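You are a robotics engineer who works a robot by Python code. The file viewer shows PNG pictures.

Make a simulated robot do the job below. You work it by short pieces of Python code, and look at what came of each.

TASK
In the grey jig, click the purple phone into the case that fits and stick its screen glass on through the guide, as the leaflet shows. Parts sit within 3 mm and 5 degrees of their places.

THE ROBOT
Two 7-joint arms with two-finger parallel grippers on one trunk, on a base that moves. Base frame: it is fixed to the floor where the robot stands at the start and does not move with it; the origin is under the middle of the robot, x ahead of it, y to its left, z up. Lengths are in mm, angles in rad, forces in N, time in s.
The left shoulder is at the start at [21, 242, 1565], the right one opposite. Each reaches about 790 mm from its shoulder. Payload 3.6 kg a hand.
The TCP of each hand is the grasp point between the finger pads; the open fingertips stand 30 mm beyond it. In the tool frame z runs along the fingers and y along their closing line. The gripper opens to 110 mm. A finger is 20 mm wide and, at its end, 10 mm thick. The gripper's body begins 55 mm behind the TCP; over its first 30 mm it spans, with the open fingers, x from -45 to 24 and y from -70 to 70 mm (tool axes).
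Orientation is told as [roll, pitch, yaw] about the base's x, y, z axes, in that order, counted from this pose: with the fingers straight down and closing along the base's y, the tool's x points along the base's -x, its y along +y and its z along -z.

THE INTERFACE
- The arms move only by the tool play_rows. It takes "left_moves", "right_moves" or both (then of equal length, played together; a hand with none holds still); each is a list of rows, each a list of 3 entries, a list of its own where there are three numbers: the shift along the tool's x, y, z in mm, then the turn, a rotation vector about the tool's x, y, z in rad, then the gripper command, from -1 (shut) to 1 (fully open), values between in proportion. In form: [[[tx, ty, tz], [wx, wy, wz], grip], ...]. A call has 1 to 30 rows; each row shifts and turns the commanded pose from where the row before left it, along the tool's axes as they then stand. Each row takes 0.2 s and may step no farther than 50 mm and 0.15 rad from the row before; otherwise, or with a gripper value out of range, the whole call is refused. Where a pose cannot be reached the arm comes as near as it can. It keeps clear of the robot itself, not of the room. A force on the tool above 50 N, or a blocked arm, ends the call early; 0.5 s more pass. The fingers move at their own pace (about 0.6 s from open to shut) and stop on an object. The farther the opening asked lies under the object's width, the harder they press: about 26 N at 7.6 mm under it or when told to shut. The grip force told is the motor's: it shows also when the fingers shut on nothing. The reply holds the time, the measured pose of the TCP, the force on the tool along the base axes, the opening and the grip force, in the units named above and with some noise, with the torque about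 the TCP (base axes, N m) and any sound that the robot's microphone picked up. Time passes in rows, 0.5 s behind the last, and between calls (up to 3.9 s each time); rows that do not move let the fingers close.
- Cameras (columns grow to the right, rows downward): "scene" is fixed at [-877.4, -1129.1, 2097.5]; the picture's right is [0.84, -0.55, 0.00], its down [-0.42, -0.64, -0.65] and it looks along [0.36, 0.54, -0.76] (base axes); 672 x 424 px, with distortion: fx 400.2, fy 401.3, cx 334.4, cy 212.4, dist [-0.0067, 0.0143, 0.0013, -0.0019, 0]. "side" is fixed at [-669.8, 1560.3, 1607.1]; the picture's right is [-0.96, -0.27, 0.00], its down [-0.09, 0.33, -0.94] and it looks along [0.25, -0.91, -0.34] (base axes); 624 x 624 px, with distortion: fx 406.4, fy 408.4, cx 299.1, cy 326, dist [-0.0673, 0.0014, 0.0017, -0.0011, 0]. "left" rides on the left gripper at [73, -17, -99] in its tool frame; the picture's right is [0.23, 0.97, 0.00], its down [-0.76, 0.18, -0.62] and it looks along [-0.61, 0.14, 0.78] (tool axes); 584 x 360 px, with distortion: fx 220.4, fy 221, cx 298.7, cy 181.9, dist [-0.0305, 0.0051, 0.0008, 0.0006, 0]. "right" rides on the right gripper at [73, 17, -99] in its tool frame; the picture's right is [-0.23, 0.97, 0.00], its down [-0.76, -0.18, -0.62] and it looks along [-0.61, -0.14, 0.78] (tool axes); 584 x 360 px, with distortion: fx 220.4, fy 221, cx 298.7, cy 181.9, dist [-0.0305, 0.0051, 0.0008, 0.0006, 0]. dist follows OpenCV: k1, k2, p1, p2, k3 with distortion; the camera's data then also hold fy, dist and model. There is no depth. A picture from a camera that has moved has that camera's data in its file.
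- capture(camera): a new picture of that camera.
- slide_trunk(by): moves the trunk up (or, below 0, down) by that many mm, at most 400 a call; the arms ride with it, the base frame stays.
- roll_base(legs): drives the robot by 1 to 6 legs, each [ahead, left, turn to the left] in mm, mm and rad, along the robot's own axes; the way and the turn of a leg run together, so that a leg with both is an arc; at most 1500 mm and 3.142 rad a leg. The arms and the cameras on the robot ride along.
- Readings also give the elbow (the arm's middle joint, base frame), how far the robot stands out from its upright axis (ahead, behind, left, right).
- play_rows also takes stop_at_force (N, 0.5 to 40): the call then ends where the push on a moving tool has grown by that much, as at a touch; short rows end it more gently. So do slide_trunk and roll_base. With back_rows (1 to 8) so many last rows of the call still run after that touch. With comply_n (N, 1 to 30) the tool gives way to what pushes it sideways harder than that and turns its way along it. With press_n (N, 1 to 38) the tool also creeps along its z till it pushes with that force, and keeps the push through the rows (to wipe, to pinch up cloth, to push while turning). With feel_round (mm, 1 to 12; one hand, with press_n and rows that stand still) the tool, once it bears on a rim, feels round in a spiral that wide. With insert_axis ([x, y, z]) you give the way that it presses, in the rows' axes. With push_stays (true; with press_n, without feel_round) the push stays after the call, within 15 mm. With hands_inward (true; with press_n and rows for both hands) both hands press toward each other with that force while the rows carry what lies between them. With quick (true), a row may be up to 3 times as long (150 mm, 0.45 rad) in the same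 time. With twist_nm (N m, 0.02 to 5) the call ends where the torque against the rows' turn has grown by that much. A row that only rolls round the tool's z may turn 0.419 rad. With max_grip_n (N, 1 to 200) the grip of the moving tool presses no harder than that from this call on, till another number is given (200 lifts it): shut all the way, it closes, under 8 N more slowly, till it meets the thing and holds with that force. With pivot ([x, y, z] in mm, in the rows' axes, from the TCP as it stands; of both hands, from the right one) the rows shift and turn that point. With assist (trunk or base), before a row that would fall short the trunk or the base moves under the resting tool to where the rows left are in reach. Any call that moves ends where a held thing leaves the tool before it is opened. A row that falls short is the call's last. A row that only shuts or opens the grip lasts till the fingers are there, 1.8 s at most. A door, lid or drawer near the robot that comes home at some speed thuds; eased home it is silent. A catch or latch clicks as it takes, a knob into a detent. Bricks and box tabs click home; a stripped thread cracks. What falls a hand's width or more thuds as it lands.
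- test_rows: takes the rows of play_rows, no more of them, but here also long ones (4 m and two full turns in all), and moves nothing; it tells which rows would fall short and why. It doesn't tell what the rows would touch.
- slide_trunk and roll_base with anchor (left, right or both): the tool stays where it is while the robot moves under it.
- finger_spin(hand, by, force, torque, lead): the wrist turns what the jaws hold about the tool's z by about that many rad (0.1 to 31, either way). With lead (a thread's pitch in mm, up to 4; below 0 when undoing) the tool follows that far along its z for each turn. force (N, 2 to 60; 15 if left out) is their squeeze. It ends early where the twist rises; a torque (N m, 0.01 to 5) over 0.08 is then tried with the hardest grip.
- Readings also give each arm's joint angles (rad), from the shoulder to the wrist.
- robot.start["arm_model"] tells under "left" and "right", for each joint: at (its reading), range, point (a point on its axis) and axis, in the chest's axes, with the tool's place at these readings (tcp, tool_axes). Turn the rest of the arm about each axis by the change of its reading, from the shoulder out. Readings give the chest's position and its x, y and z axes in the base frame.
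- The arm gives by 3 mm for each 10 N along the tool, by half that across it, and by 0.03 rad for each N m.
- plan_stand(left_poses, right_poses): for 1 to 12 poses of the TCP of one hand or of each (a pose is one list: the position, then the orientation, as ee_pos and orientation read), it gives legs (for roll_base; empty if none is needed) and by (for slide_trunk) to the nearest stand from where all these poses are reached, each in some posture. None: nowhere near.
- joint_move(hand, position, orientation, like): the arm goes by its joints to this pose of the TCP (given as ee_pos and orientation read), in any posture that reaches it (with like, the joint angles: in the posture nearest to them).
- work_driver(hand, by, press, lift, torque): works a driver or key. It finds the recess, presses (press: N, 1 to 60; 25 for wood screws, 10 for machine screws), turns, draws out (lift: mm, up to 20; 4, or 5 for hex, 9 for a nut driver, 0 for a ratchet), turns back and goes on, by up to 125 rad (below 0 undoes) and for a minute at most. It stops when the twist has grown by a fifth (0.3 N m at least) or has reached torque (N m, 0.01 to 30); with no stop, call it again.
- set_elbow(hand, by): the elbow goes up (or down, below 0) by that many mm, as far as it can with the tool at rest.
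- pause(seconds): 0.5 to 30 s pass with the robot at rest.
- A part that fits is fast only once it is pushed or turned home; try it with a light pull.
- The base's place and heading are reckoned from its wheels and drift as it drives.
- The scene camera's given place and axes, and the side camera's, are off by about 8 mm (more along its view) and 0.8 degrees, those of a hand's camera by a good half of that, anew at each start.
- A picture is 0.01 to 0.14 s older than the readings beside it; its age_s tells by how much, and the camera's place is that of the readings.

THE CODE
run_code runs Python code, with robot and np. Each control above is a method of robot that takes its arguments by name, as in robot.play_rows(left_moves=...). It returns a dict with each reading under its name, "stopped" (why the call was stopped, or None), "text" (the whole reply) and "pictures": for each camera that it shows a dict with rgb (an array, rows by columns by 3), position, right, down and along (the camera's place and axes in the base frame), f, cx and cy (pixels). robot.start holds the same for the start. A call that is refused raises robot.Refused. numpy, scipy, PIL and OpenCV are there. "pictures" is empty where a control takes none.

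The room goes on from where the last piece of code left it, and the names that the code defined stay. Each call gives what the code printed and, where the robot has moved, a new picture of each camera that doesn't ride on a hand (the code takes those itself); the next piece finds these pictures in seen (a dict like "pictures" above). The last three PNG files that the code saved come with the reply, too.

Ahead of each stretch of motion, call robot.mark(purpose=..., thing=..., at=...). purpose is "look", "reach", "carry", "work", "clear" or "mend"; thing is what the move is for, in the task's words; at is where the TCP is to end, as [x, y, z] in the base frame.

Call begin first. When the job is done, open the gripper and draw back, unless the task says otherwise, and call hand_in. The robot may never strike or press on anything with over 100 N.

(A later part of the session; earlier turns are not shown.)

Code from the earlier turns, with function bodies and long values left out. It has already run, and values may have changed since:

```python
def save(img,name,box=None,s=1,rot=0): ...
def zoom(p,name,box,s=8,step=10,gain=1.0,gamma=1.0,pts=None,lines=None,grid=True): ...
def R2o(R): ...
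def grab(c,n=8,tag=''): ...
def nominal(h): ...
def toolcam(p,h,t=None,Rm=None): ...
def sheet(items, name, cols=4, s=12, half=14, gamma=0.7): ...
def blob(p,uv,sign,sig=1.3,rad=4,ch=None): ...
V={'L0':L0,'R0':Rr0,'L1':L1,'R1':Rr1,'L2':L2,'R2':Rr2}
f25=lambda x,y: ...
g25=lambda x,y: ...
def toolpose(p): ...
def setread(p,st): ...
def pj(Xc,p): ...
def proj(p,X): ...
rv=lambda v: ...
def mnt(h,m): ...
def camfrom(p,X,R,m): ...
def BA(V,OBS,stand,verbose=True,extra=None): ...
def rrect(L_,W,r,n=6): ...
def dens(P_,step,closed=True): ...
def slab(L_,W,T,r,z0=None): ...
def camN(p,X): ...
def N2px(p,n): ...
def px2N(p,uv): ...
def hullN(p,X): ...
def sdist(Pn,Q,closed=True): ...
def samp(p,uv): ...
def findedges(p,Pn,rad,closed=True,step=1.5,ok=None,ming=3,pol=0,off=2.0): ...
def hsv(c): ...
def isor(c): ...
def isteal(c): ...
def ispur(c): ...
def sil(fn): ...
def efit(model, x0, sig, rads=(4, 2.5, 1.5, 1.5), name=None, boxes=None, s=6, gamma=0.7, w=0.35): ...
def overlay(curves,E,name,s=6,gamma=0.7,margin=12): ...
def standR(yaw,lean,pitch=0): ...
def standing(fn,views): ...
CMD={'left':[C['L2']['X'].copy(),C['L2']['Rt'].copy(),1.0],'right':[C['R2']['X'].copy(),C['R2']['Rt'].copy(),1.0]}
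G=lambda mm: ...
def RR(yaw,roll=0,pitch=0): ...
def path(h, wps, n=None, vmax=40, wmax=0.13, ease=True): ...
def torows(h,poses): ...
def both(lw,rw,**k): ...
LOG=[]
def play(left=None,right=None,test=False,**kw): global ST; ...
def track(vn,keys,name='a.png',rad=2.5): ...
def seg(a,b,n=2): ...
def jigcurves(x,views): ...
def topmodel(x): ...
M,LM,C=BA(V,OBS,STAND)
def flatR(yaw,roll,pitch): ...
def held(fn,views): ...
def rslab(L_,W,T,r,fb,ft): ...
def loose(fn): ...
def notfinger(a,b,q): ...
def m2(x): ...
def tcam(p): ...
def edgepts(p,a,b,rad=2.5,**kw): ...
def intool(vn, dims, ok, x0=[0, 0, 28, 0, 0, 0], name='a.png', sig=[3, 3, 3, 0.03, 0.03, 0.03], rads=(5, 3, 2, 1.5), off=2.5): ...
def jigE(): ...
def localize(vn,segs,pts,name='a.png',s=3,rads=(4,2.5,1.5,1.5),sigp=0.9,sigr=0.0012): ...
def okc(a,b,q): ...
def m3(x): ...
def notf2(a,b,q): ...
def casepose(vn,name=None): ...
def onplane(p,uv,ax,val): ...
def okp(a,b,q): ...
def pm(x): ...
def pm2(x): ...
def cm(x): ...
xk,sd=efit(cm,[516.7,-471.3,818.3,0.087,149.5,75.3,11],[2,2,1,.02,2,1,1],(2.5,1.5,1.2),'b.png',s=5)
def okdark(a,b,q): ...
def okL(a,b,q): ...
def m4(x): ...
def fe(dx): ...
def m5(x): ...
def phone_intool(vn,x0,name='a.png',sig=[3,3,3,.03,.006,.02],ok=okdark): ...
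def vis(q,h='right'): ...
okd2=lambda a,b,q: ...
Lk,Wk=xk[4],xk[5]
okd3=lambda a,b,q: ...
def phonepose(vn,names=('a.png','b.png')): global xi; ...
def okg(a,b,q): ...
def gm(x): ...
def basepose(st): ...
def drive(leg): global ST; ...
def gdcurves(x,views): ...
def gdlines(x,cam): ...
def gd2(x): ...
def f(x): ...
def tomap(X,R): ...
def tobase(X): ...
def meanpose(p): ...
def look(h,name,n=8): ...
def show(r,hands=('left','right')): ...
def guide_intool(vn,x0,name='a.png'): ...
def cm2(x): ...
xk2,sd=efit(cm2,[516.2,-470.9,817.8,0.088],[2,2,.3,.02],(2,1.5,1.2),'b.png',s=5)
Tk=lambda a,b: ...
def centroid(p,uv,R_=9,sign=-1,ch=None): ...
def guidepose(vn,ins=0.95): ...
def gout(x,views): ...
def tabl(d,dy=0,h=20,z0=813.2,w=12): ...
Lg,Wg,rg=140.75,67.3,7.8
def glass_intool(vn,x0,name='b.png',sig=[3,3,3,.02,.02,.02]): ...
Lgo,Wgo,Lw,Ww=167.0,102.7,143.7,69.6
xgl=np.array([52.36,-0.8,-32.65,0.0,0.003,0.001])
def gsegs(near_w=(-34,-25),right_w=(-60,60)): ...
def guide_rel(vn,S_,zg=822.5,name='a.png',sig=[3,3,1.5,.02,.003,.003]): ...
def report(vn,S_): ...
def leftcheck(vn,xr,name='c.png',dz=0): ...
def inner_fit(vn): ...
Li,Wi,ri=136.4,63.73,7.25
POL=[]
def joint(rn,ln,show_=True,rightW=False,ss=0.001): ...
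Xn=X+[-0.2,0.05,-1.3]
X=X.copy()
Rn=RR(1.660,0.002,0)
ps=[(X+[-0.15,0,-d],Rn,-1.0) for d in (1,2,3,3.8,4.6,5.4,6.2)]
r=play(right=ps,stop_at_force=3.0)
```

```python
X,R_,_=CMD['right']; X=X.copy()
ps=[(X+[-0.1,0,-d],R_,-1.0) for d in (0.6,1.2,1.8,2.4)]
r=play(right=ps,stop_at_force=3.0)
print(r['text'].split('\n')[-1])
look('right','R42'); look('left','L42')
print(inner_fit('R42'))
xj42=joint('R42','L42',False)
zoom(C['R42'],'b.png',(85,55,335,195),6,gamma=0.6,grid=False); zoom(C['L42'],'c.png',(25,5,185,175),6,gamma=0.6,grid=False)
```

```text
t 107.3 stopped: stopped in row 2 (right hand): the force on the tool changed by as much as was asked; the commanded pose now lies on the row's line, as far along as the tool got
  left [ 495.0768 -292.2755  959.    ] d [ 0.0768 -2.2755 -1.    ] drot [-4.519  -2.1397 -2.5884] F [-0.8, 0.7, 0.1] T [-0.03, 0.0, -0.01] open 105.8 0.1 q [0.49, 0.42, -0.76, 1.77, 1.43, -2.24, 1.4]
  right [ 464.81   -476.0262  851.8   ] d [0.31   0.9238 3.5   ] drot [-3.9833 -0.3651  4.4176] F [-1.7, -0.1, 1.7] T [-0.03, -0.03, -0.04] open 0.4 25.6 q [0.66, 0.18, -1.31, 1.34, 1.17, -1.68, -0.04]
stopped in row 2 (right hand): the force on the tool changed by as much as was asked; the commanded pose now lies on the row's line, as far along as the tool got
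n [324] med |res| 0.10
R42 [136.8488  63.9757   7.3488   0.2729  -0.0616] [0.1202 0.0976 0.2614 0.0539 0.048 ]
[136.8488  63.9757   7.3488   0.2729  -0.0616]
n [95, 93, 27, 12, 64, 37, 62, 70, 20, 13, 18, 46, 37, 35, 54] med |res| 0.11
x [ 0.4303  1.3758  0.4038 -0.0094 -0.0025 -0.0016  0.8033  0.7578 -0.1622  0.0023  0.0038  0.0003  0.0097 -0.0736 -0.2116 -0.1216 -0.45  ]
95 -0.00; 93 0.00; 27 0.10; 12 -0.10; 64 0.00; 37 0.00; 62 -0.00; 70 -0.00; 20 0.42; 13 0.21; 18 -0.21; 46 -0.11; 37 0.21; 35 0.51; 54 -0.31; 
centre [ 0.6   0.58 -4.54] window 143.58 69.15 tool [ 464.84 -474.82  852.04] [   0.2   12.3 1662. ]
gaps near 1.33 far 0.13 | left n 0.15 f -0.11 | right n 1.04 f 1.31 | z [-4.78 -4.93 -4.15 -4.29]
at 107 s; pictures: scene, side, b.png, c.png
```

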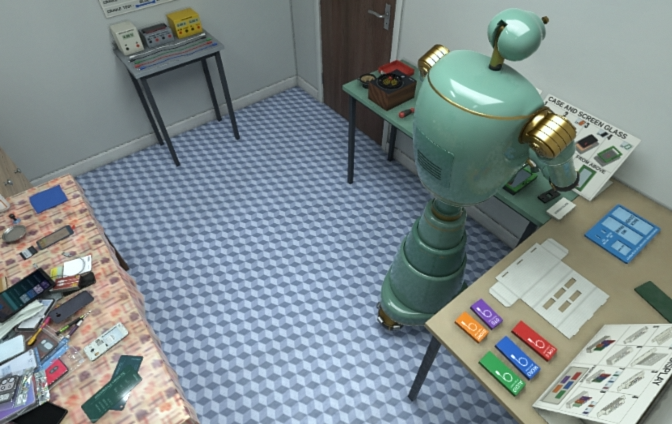

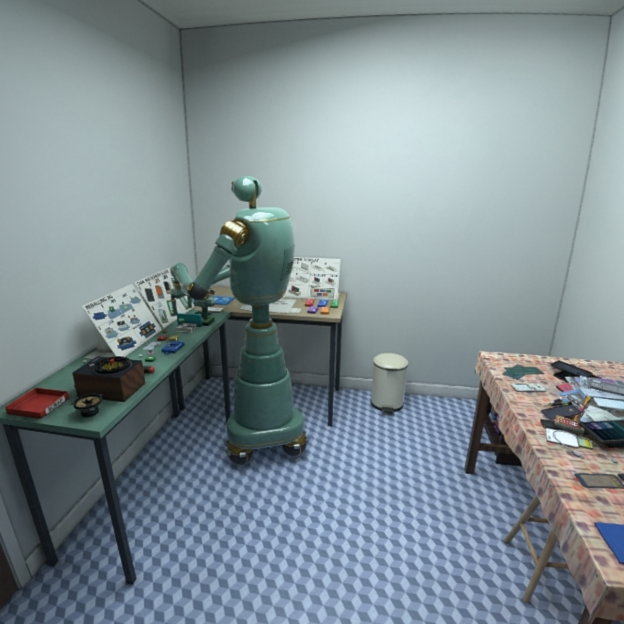

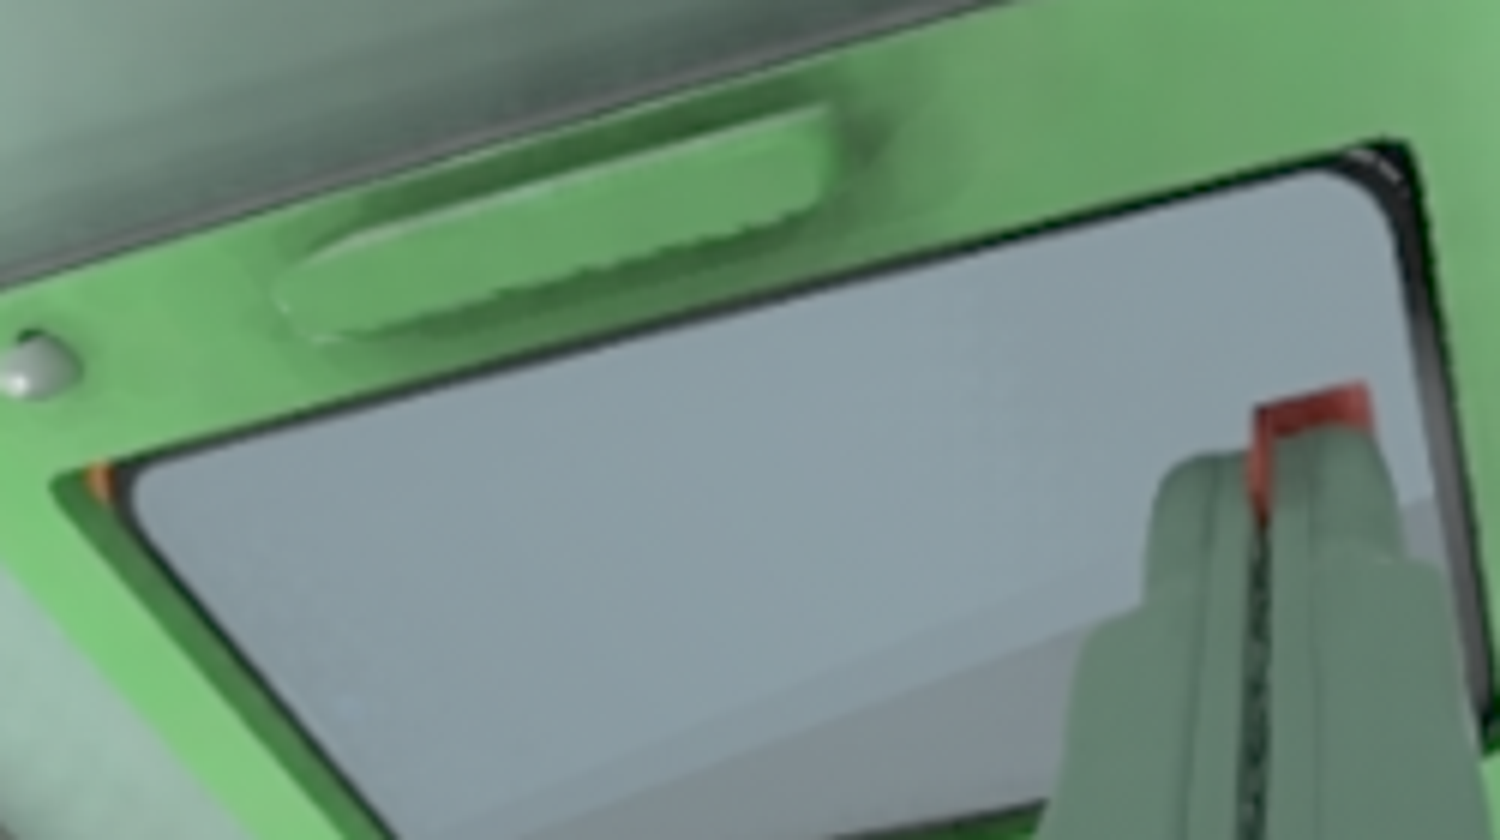

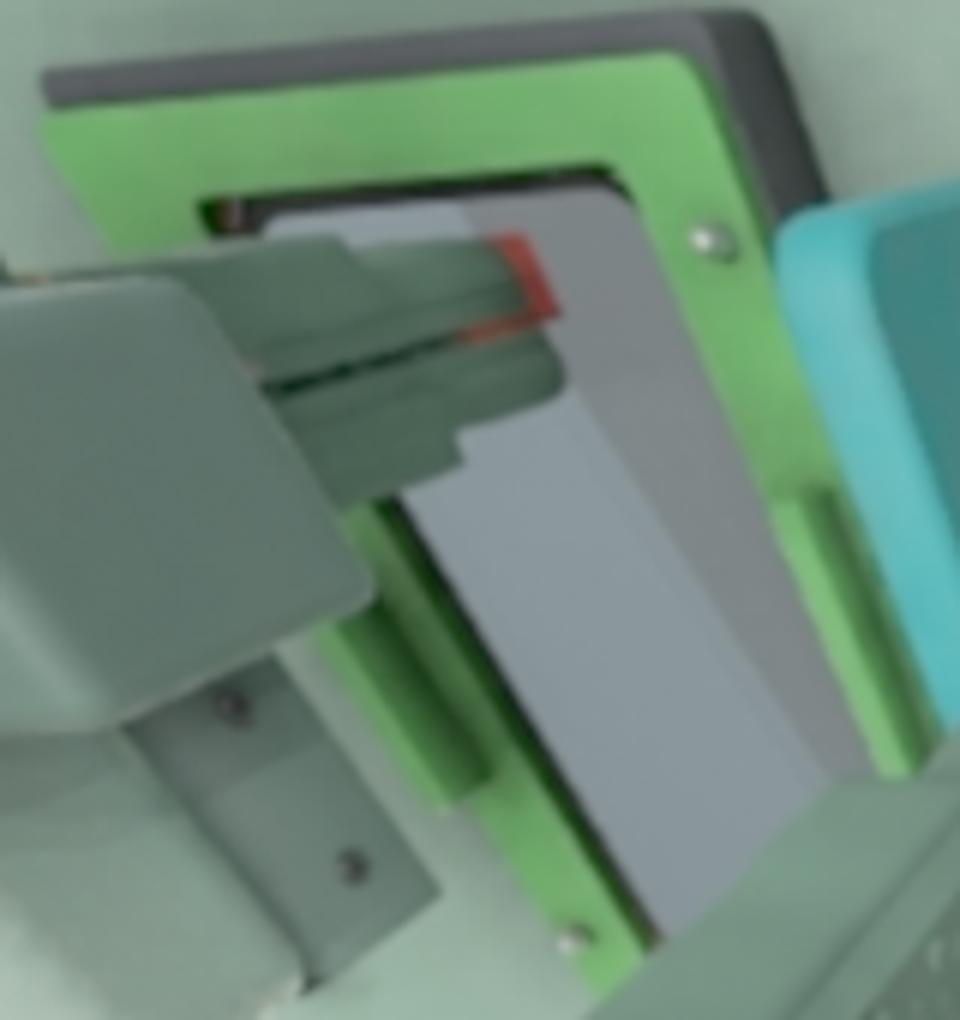

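```python
CMD['right'][0][2]=850.1
X,R_,_=CMD['right']; X=X.copy()
robot.mark(purpose='clear',thing='screen glass (red tab)',at=tobase(X+[0,0,28]).tolist())
g=G(8)
r=play(right=[(X,R_,g),(X+[0,0,8],R_,g),(X+[0,0,20],R_,g),(X+[2,0.2,28],R_,g)])
Xm=np.array([517.0,-472.0,860.])
robot.mark(purpose='reach',thing='screen glass',at=tobase([517,-472,849.5]).tolist())
ps=[(X+[14,1.2,30],R_,G(5)),(X+[34,3,27],R_,-1.0),(np.array([514.5,-472.2,868.]),R_,-1.0),(Xm,R_,-1.0)]
r=play(right=ps)
look('right','R43'); look('left','L43')
zoom(C['R43'],'b.png',(130,20,430,230),5,gamma=0.6,grid=False); zoom(C['L43'],'c.png',(25,5,185,175),6,gamma=0.6,grid=False)
```

```text
t 109.1 stopped: None
  left [ 495.2768 -292.2786  959.    ] d [ 0.2768 -2.2786 -1.    ] drot [-4.519  -2.1397 -2.5884] F [1.0, -0.8, 0.2] T [-0.03, 0.02, 0.02] open 105.8 0.0 q [0.49, 0.42, -0.76, 1.77, 1.43, -2.24, 1.4]
  right [ 465.2006 -476.6324  877.8   ] d [-1.2994  0.1176 -0.3   ] drot [-3.9831 -0.3671  5.4176] F [-0.2, 0.5, -0.5] T [0.0, 0.0, 0.02] open 7.2 0.1 q [0.68, 0.21, -1.29, 1.43, 1.23, -1.78, 0.03]
t 110.3 stopped: None
  left [ 495.2768 -292.2786  959.    ] d [ 0.2768 -2.2786 -1.    ] drot [-4.519  -2.1397 -2.5884] F [0.1, -0.2, -0.2] T [0.04, 0.01, 0.02] open 105.8 0.1 q [0.49, 0.42, -0.76, 1.77, 1.43, -2.24, 1.4]
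  right [ 516.6034 -470.4326  860.4   ] d [-0.3966  1.5674  0.4   ] drot [-4.2572  2.6223  4.4116] F [0.4, 0.3, -0.1] T [0.02, 0.02, 0.02] open 0.0 20.3 q [0.75, 0.09, -1.26, 1.12, 1.21, -1.64, -0.19]
at 110 s; pictures: scene, side, b.png, c.png
```

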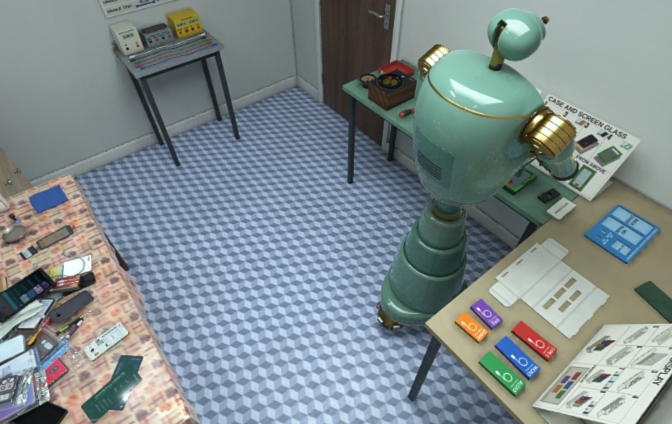

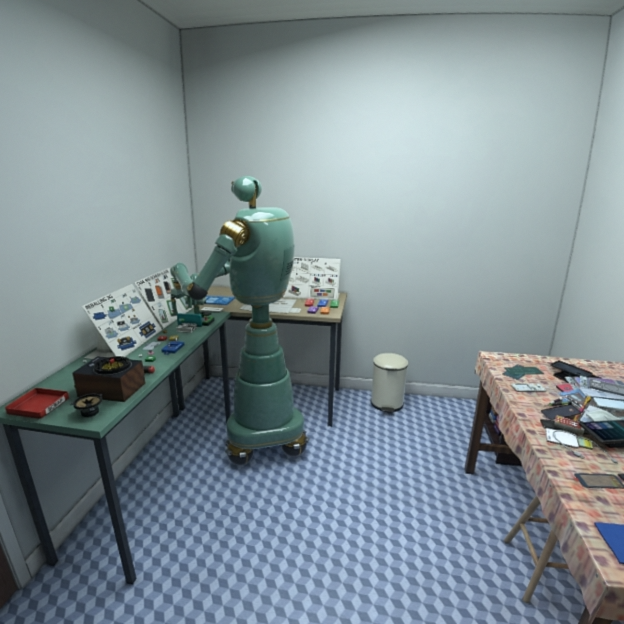

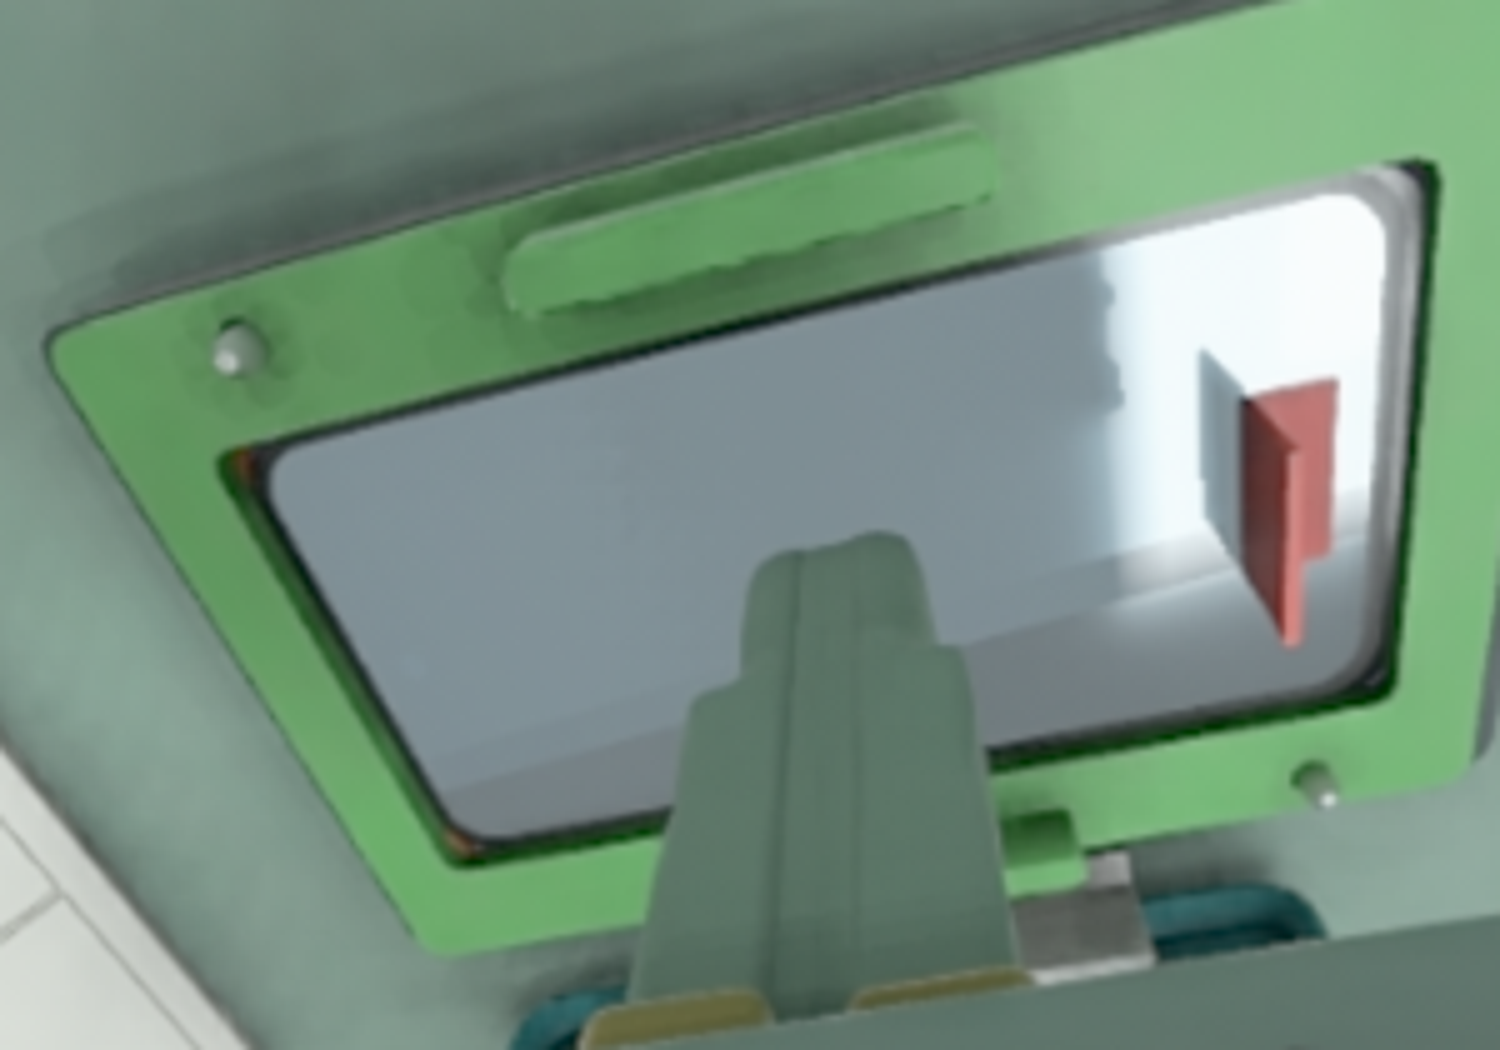

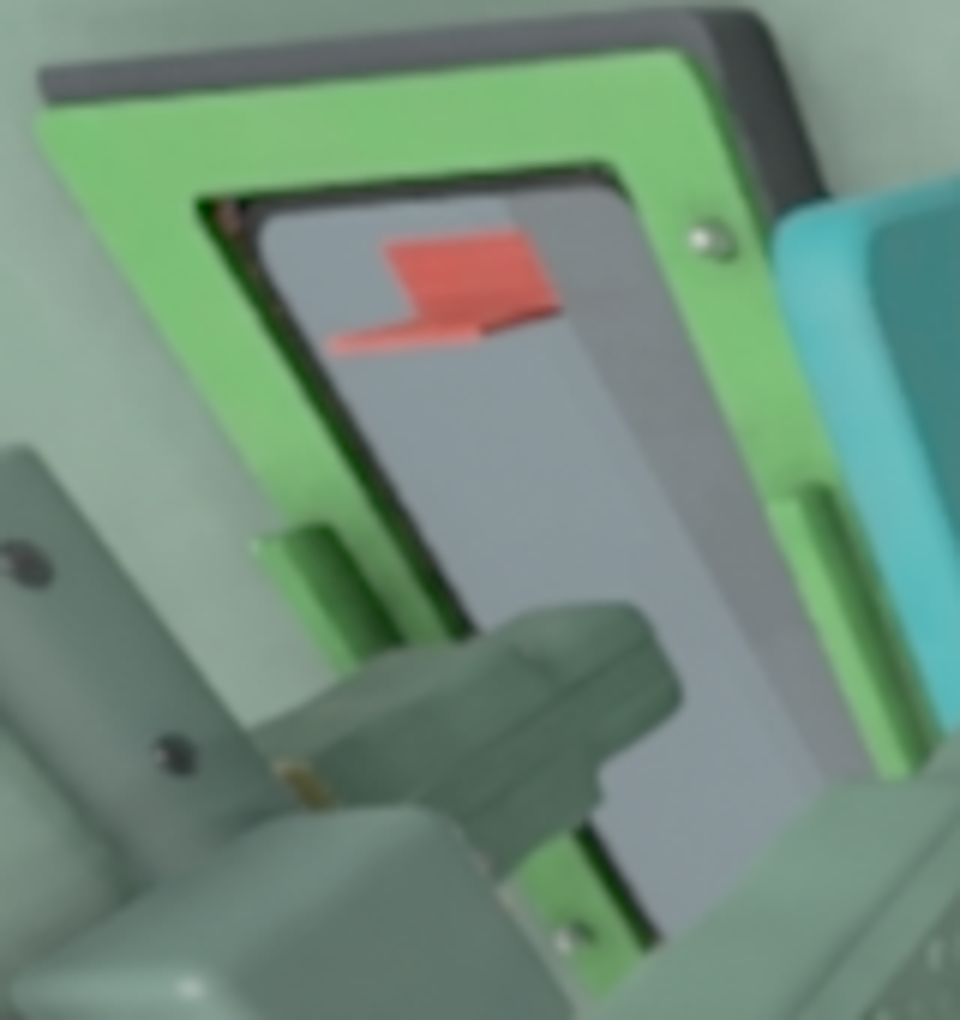

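```python
X,R_,_=CMD['right']; X=X.copy()
robot.mark(purpose='work',thing='screen glass',at=tobase([517,-472,848.8]).tolist())
ps=[(np.array([517.0,-472.3,z]),R_,-1.0) for z in (854,851,849.5,848,846.5)]
r=play(right=ps,stop_at_force=3.0)
print(r['text'].split('\n')[-1])
zc=r['right_ee_pos'][2]; CMD['right'][0][2]=zc-1.0
X,R_,_=CMD['right']
r=play(right=[(X,R_,-1.0)]*6,press_n=15)
print(r['text'])
look('right','R44'); look('left','L44')
zoom(C['R44'],'b.png',(130,20,430,230),5,gamma=0.6,grid=False); zoom(C['L44'],'c.png',(25,5,185,175),6,gamma=0.6,grid=False)
```

```text
t 111.9 stopped: stopped in row 5 (right hand): the force on the tool changed by as much as was asked; the commanded pose now lies on the row's line, as far along as the tool got
  left [ 495.0768 -292.2755  959.    ] d [ 0.0768 -2.2755 -1.    ] drot [-4.519  -2.1397 -2.5884] F [-0.5, 0.1, -0.6] T [-0.01, 0.02, -0.01] open 105.8 0.2 q [0.49, 0.42, -0.76, 1.77, 1.43, -2.24, 1.4]
  right [ 515.4911 -471.2153  848.5   ] d [-1.5089  1.0847  2.    ] drot [-4.1659  1.6265  4.4136] F [0.0, 0.2, 0.6] T [-0.04, 0.04, 0.02] open 0.0 20.0 q [0.74, 0.07, -1.26, 1.07, 1.18, -1.59, -0.22]
stopped in row 5 (right hand): the force on the tool changed by as much as was asked; the commanded pose now lies on the row's line, as far along as the tool got
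t 113.3 stopped: None
  left [ 494.3018 -290.6632  959.9   ] d [-0.6982 -0.6632 -0.1   ] drot [-4.519  -2.1397 -2.5884] F [-0.3, 0.1, -0.1] T [-0.01, -0.03, -0.02] open 105.8 0.1 q [0.49, 0.42, -0.76, 1.77, 1.43, -2.24, 1.4]
  right [ 515.4911 -471.2153  848.2   ] d [-1.5089  1.0847  0.7   ] drot [-2.9875 -0.2739  4.4176] F [-2.4, -1.5, 14.5] T [-0.03, 0.05, -0.02] open 0.0 20.2 q [0.74, 0.07, -1.26, 1.06, 1.18, -1.58, -0.23]
  >> left_mean force: [0.09, 0.22, 0.4]
  >> right_mean force: [-1.86, -1.5, 12.96]
time: 113.3
left_ee_pos: [499.9, -287.7, 959.9]
left_orientation: [-0.004, -0.003, -0.187]
left_contact_force: [-0.3, 0.1, -0.1]
left_mean force: [0.09, 0.22, 0.4]
left_wrist_torque: [-0.01, -0.03, -0.02]
left_opening: 105.8
left_finger_force: 0.1
left_joint angles: [0.489, 0.422, -0.764, 1.766, 1.426, -2.239, 1.396]
left_elbow: [284.5, -98.8, 1109.2]
right_ee_pos: [523.9, -467.9, 848.2]
right_orientation: [0.002, 0.003, 1.68]
right_contact_force: [-2.4, -1.5, 14.5]
right_mean force: [-1.86, -1.5, 12.96]
right_wrist_torque: [-0.03, 0.05, -0.02]
right_opening: 0.0
right_finger_force: 20.2
right_joint angles: [0.738, 0.072, -1.264, 1.063, 1.18, -1.583, -0.23]
right_elbow: [357.5, -686.3, 1130.9]
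right joints allow a turn about the tool's z of: [3.491, -2.793]
trunk travel left (down, up): [-478.0, 285.0]
robot x, y, heading: [109.2, -450.0, 0.016]
stands out: [471.0, 288.0, 425.0, 311.0]
chest position: [123.8, -451.5, 1364.9]
chest axes: [[0.9992, 0.0188, -0.0348], [-0.0188, 0.9998, 0.0], [0.0348, 0.0006, 0.9994]]
at 113 s; pictures: scene, side, b.png, c.png
```

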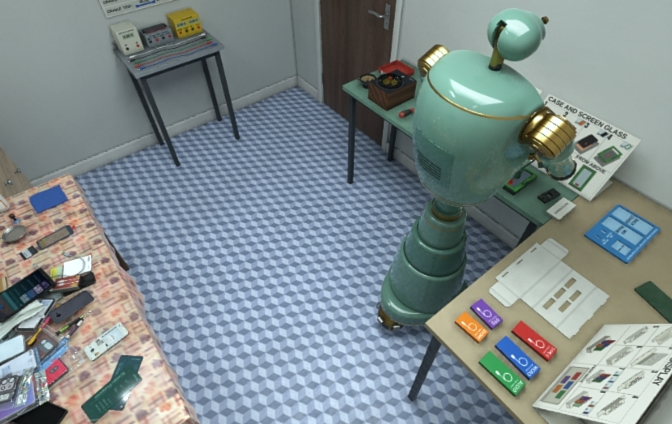

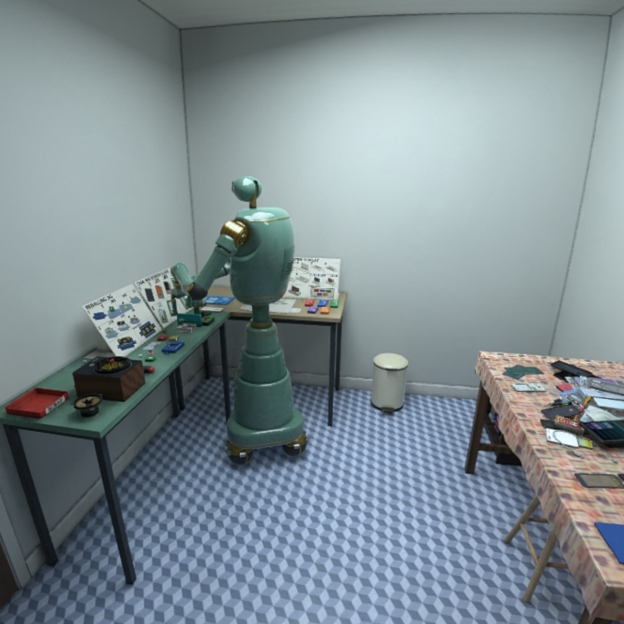

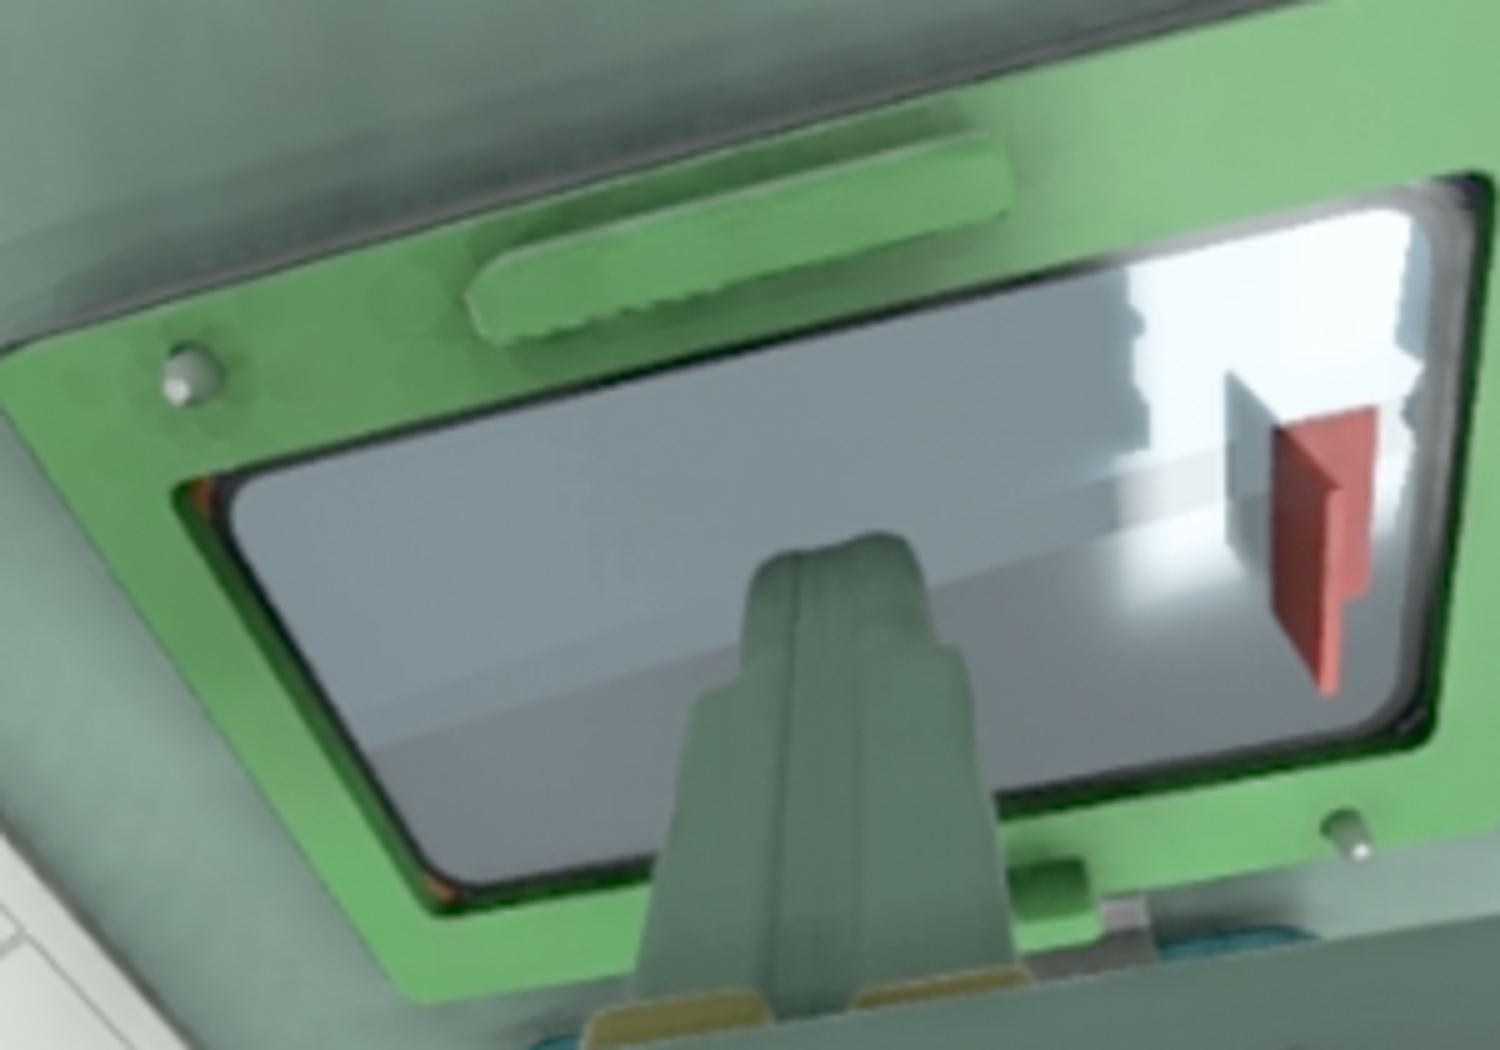

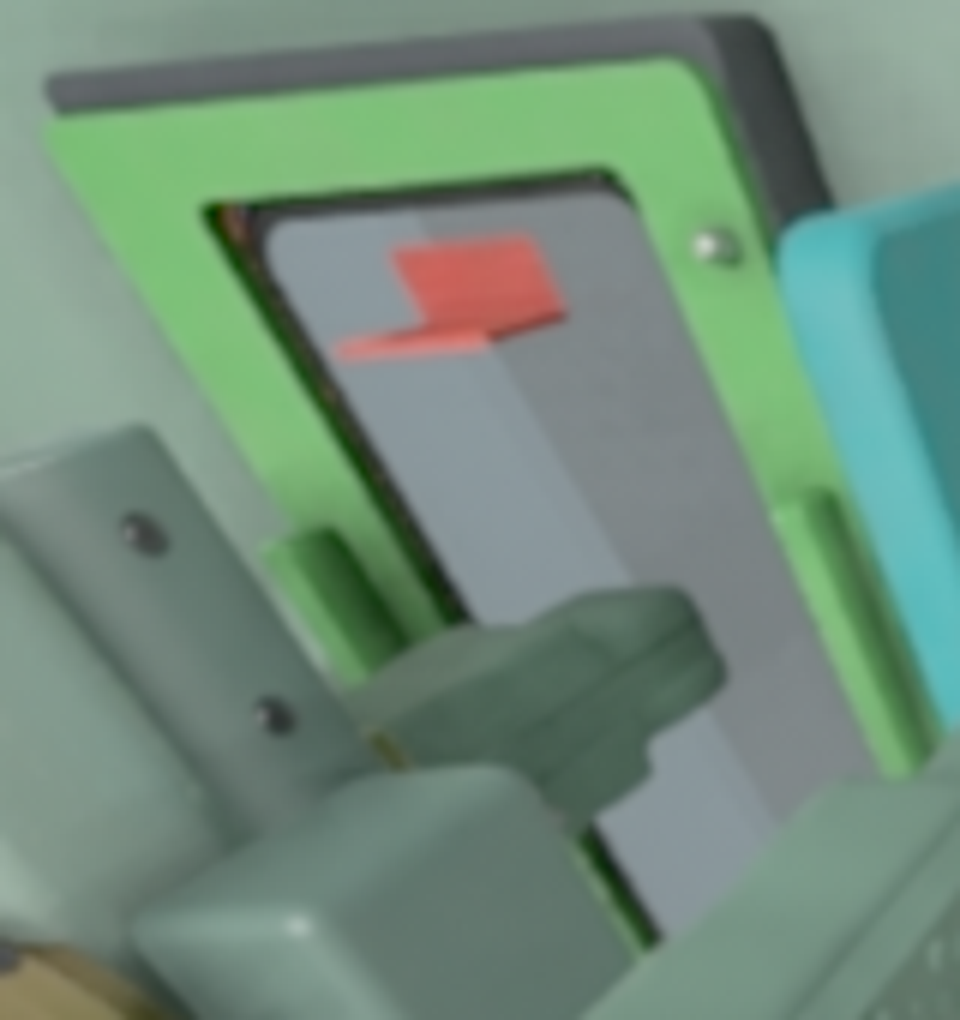

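```python
print('xk',xk,'Lk,Wk',Lk,Wk, 'xk2',xk2)
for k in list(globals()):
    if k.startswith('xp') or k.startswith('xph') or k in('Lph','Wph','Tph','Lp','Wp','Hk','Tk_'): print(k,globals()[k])
zoom(C['R44'],'a.png',(150,100,230,215),12,gamma=0.45,grid=False)
zoom(C['R44'],'b.png',(380,40,440,180),9,gamma=0.45,grid=False)
zoom(C['L30'],'c.png',(225,0,410,235),6,gamma=0.4,grid=False)
```

```text
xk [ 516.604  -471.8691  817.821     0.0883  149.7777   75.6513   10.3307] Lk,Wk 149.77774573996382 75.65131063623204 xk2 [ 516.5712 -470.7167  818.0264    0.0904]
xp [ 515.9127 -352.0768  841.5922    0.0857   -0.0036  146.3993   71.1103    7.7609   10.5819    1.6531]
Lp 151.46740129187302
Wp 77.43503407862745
at 113 s; pictures: a.png, b.png, c.png
```

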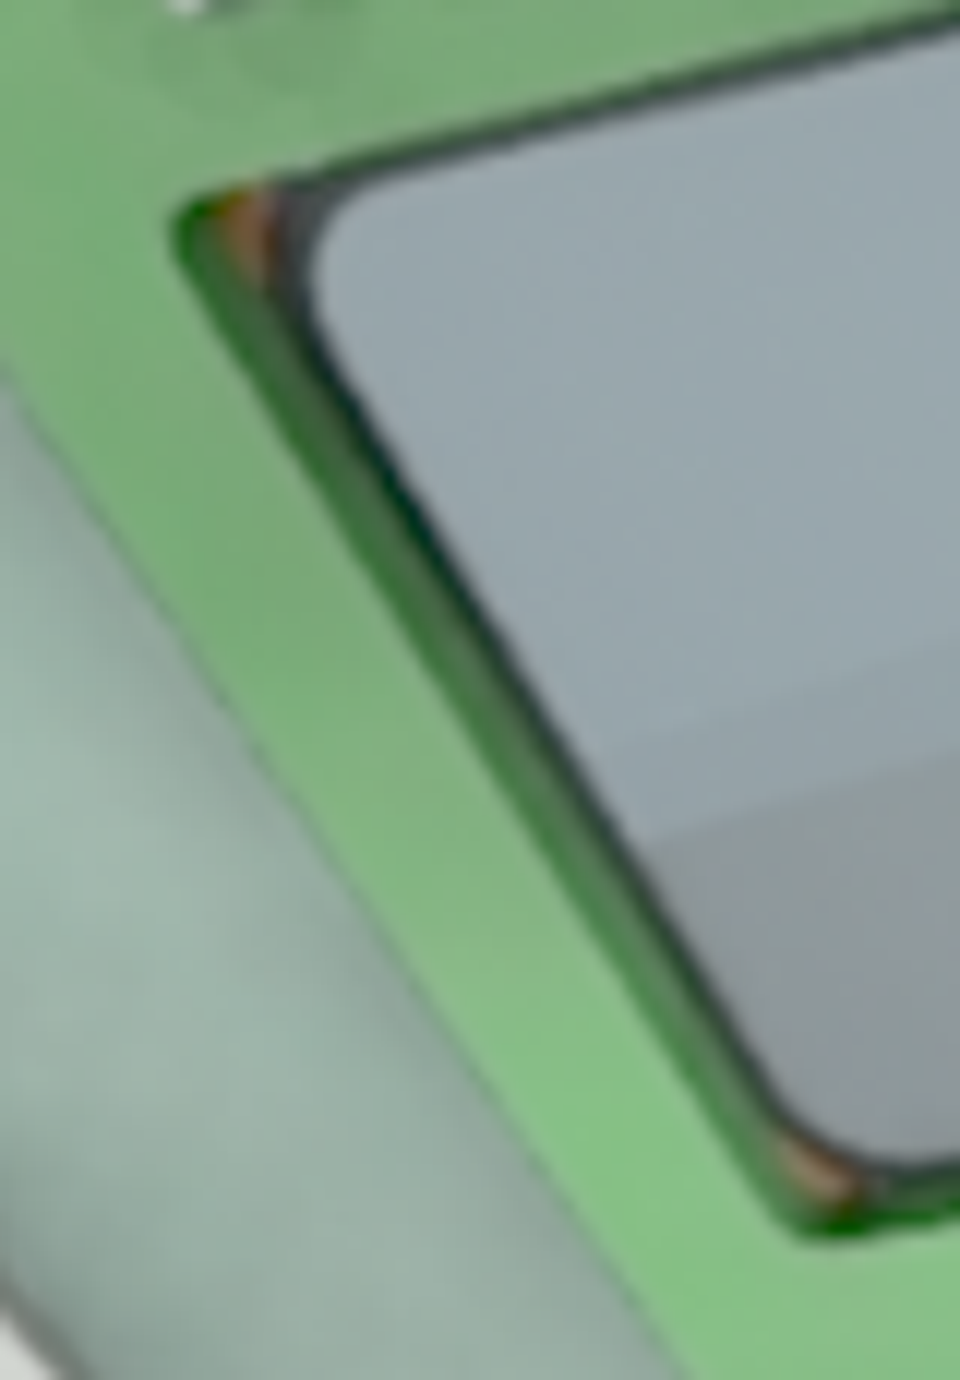

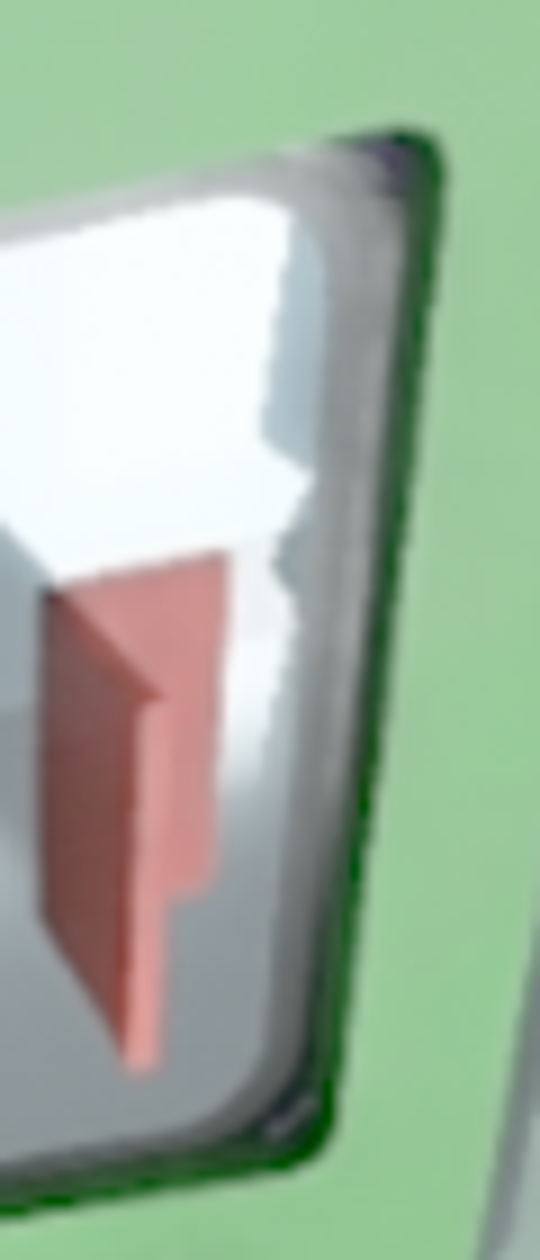

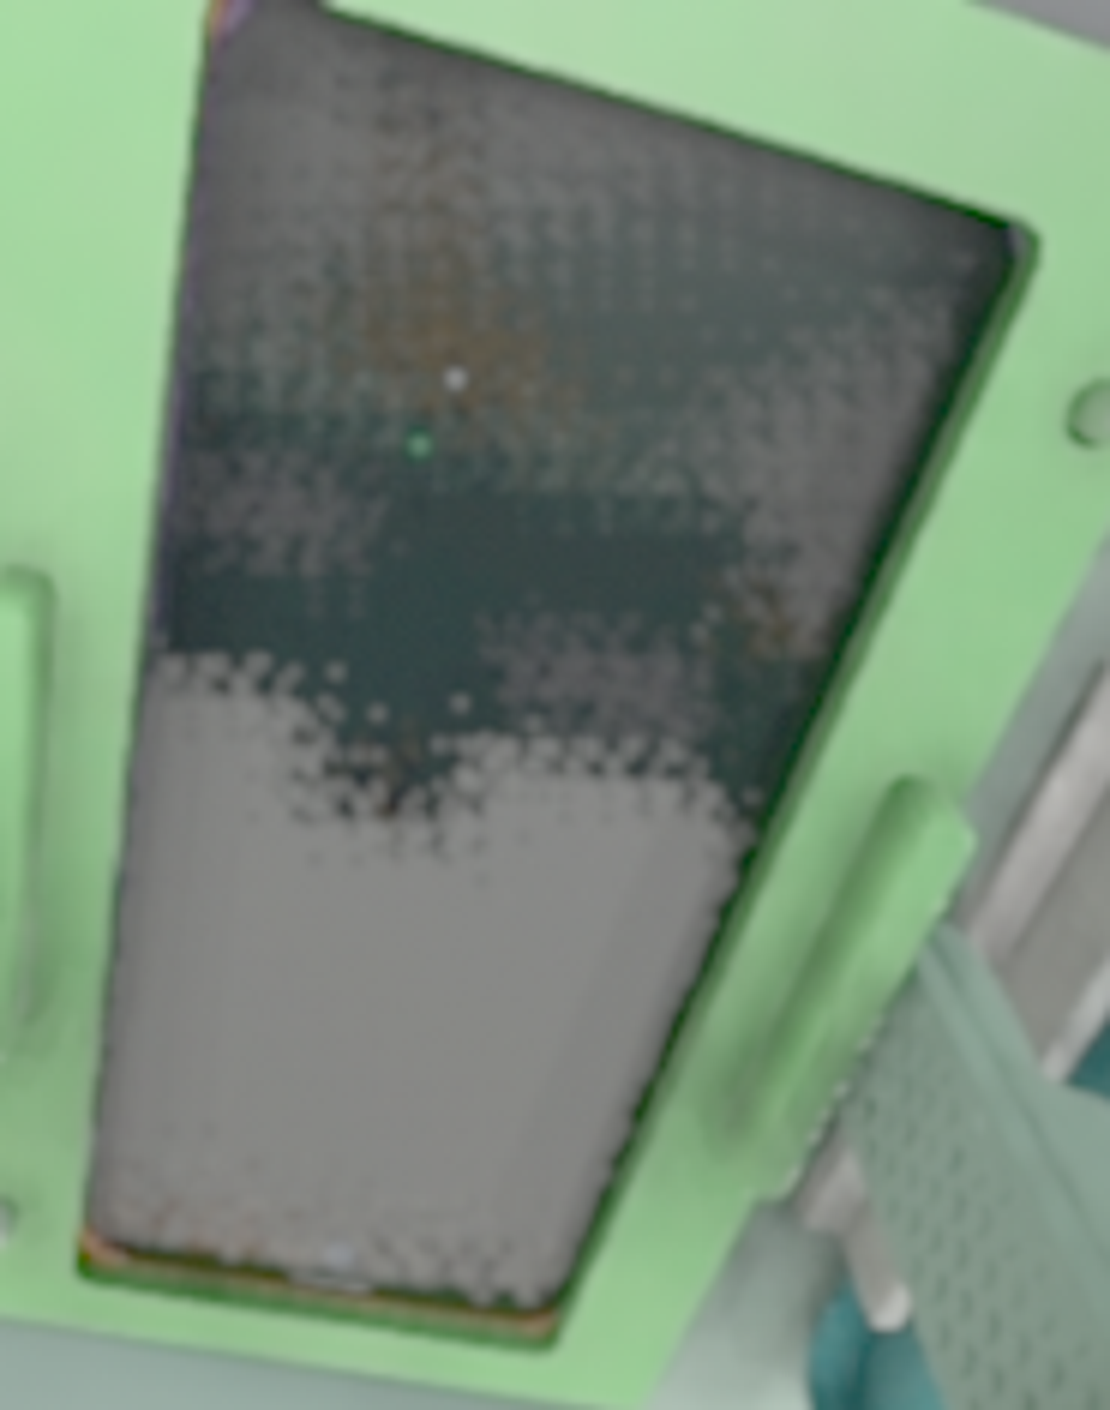

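```python
save(V['R0'],'a.png',None,2.5,180); save(V['R3'],'b.png',None,2.5,180); 
sc=robot.capture(camera='scene')['pictures']['scene']; 
p=grab('scene',12); zoom(p,'c.png',(490,80,660,230),8,gamma=0.9,grid=False)
```

```text
at 113 s; pictures: a.png, b.png, c.png
```

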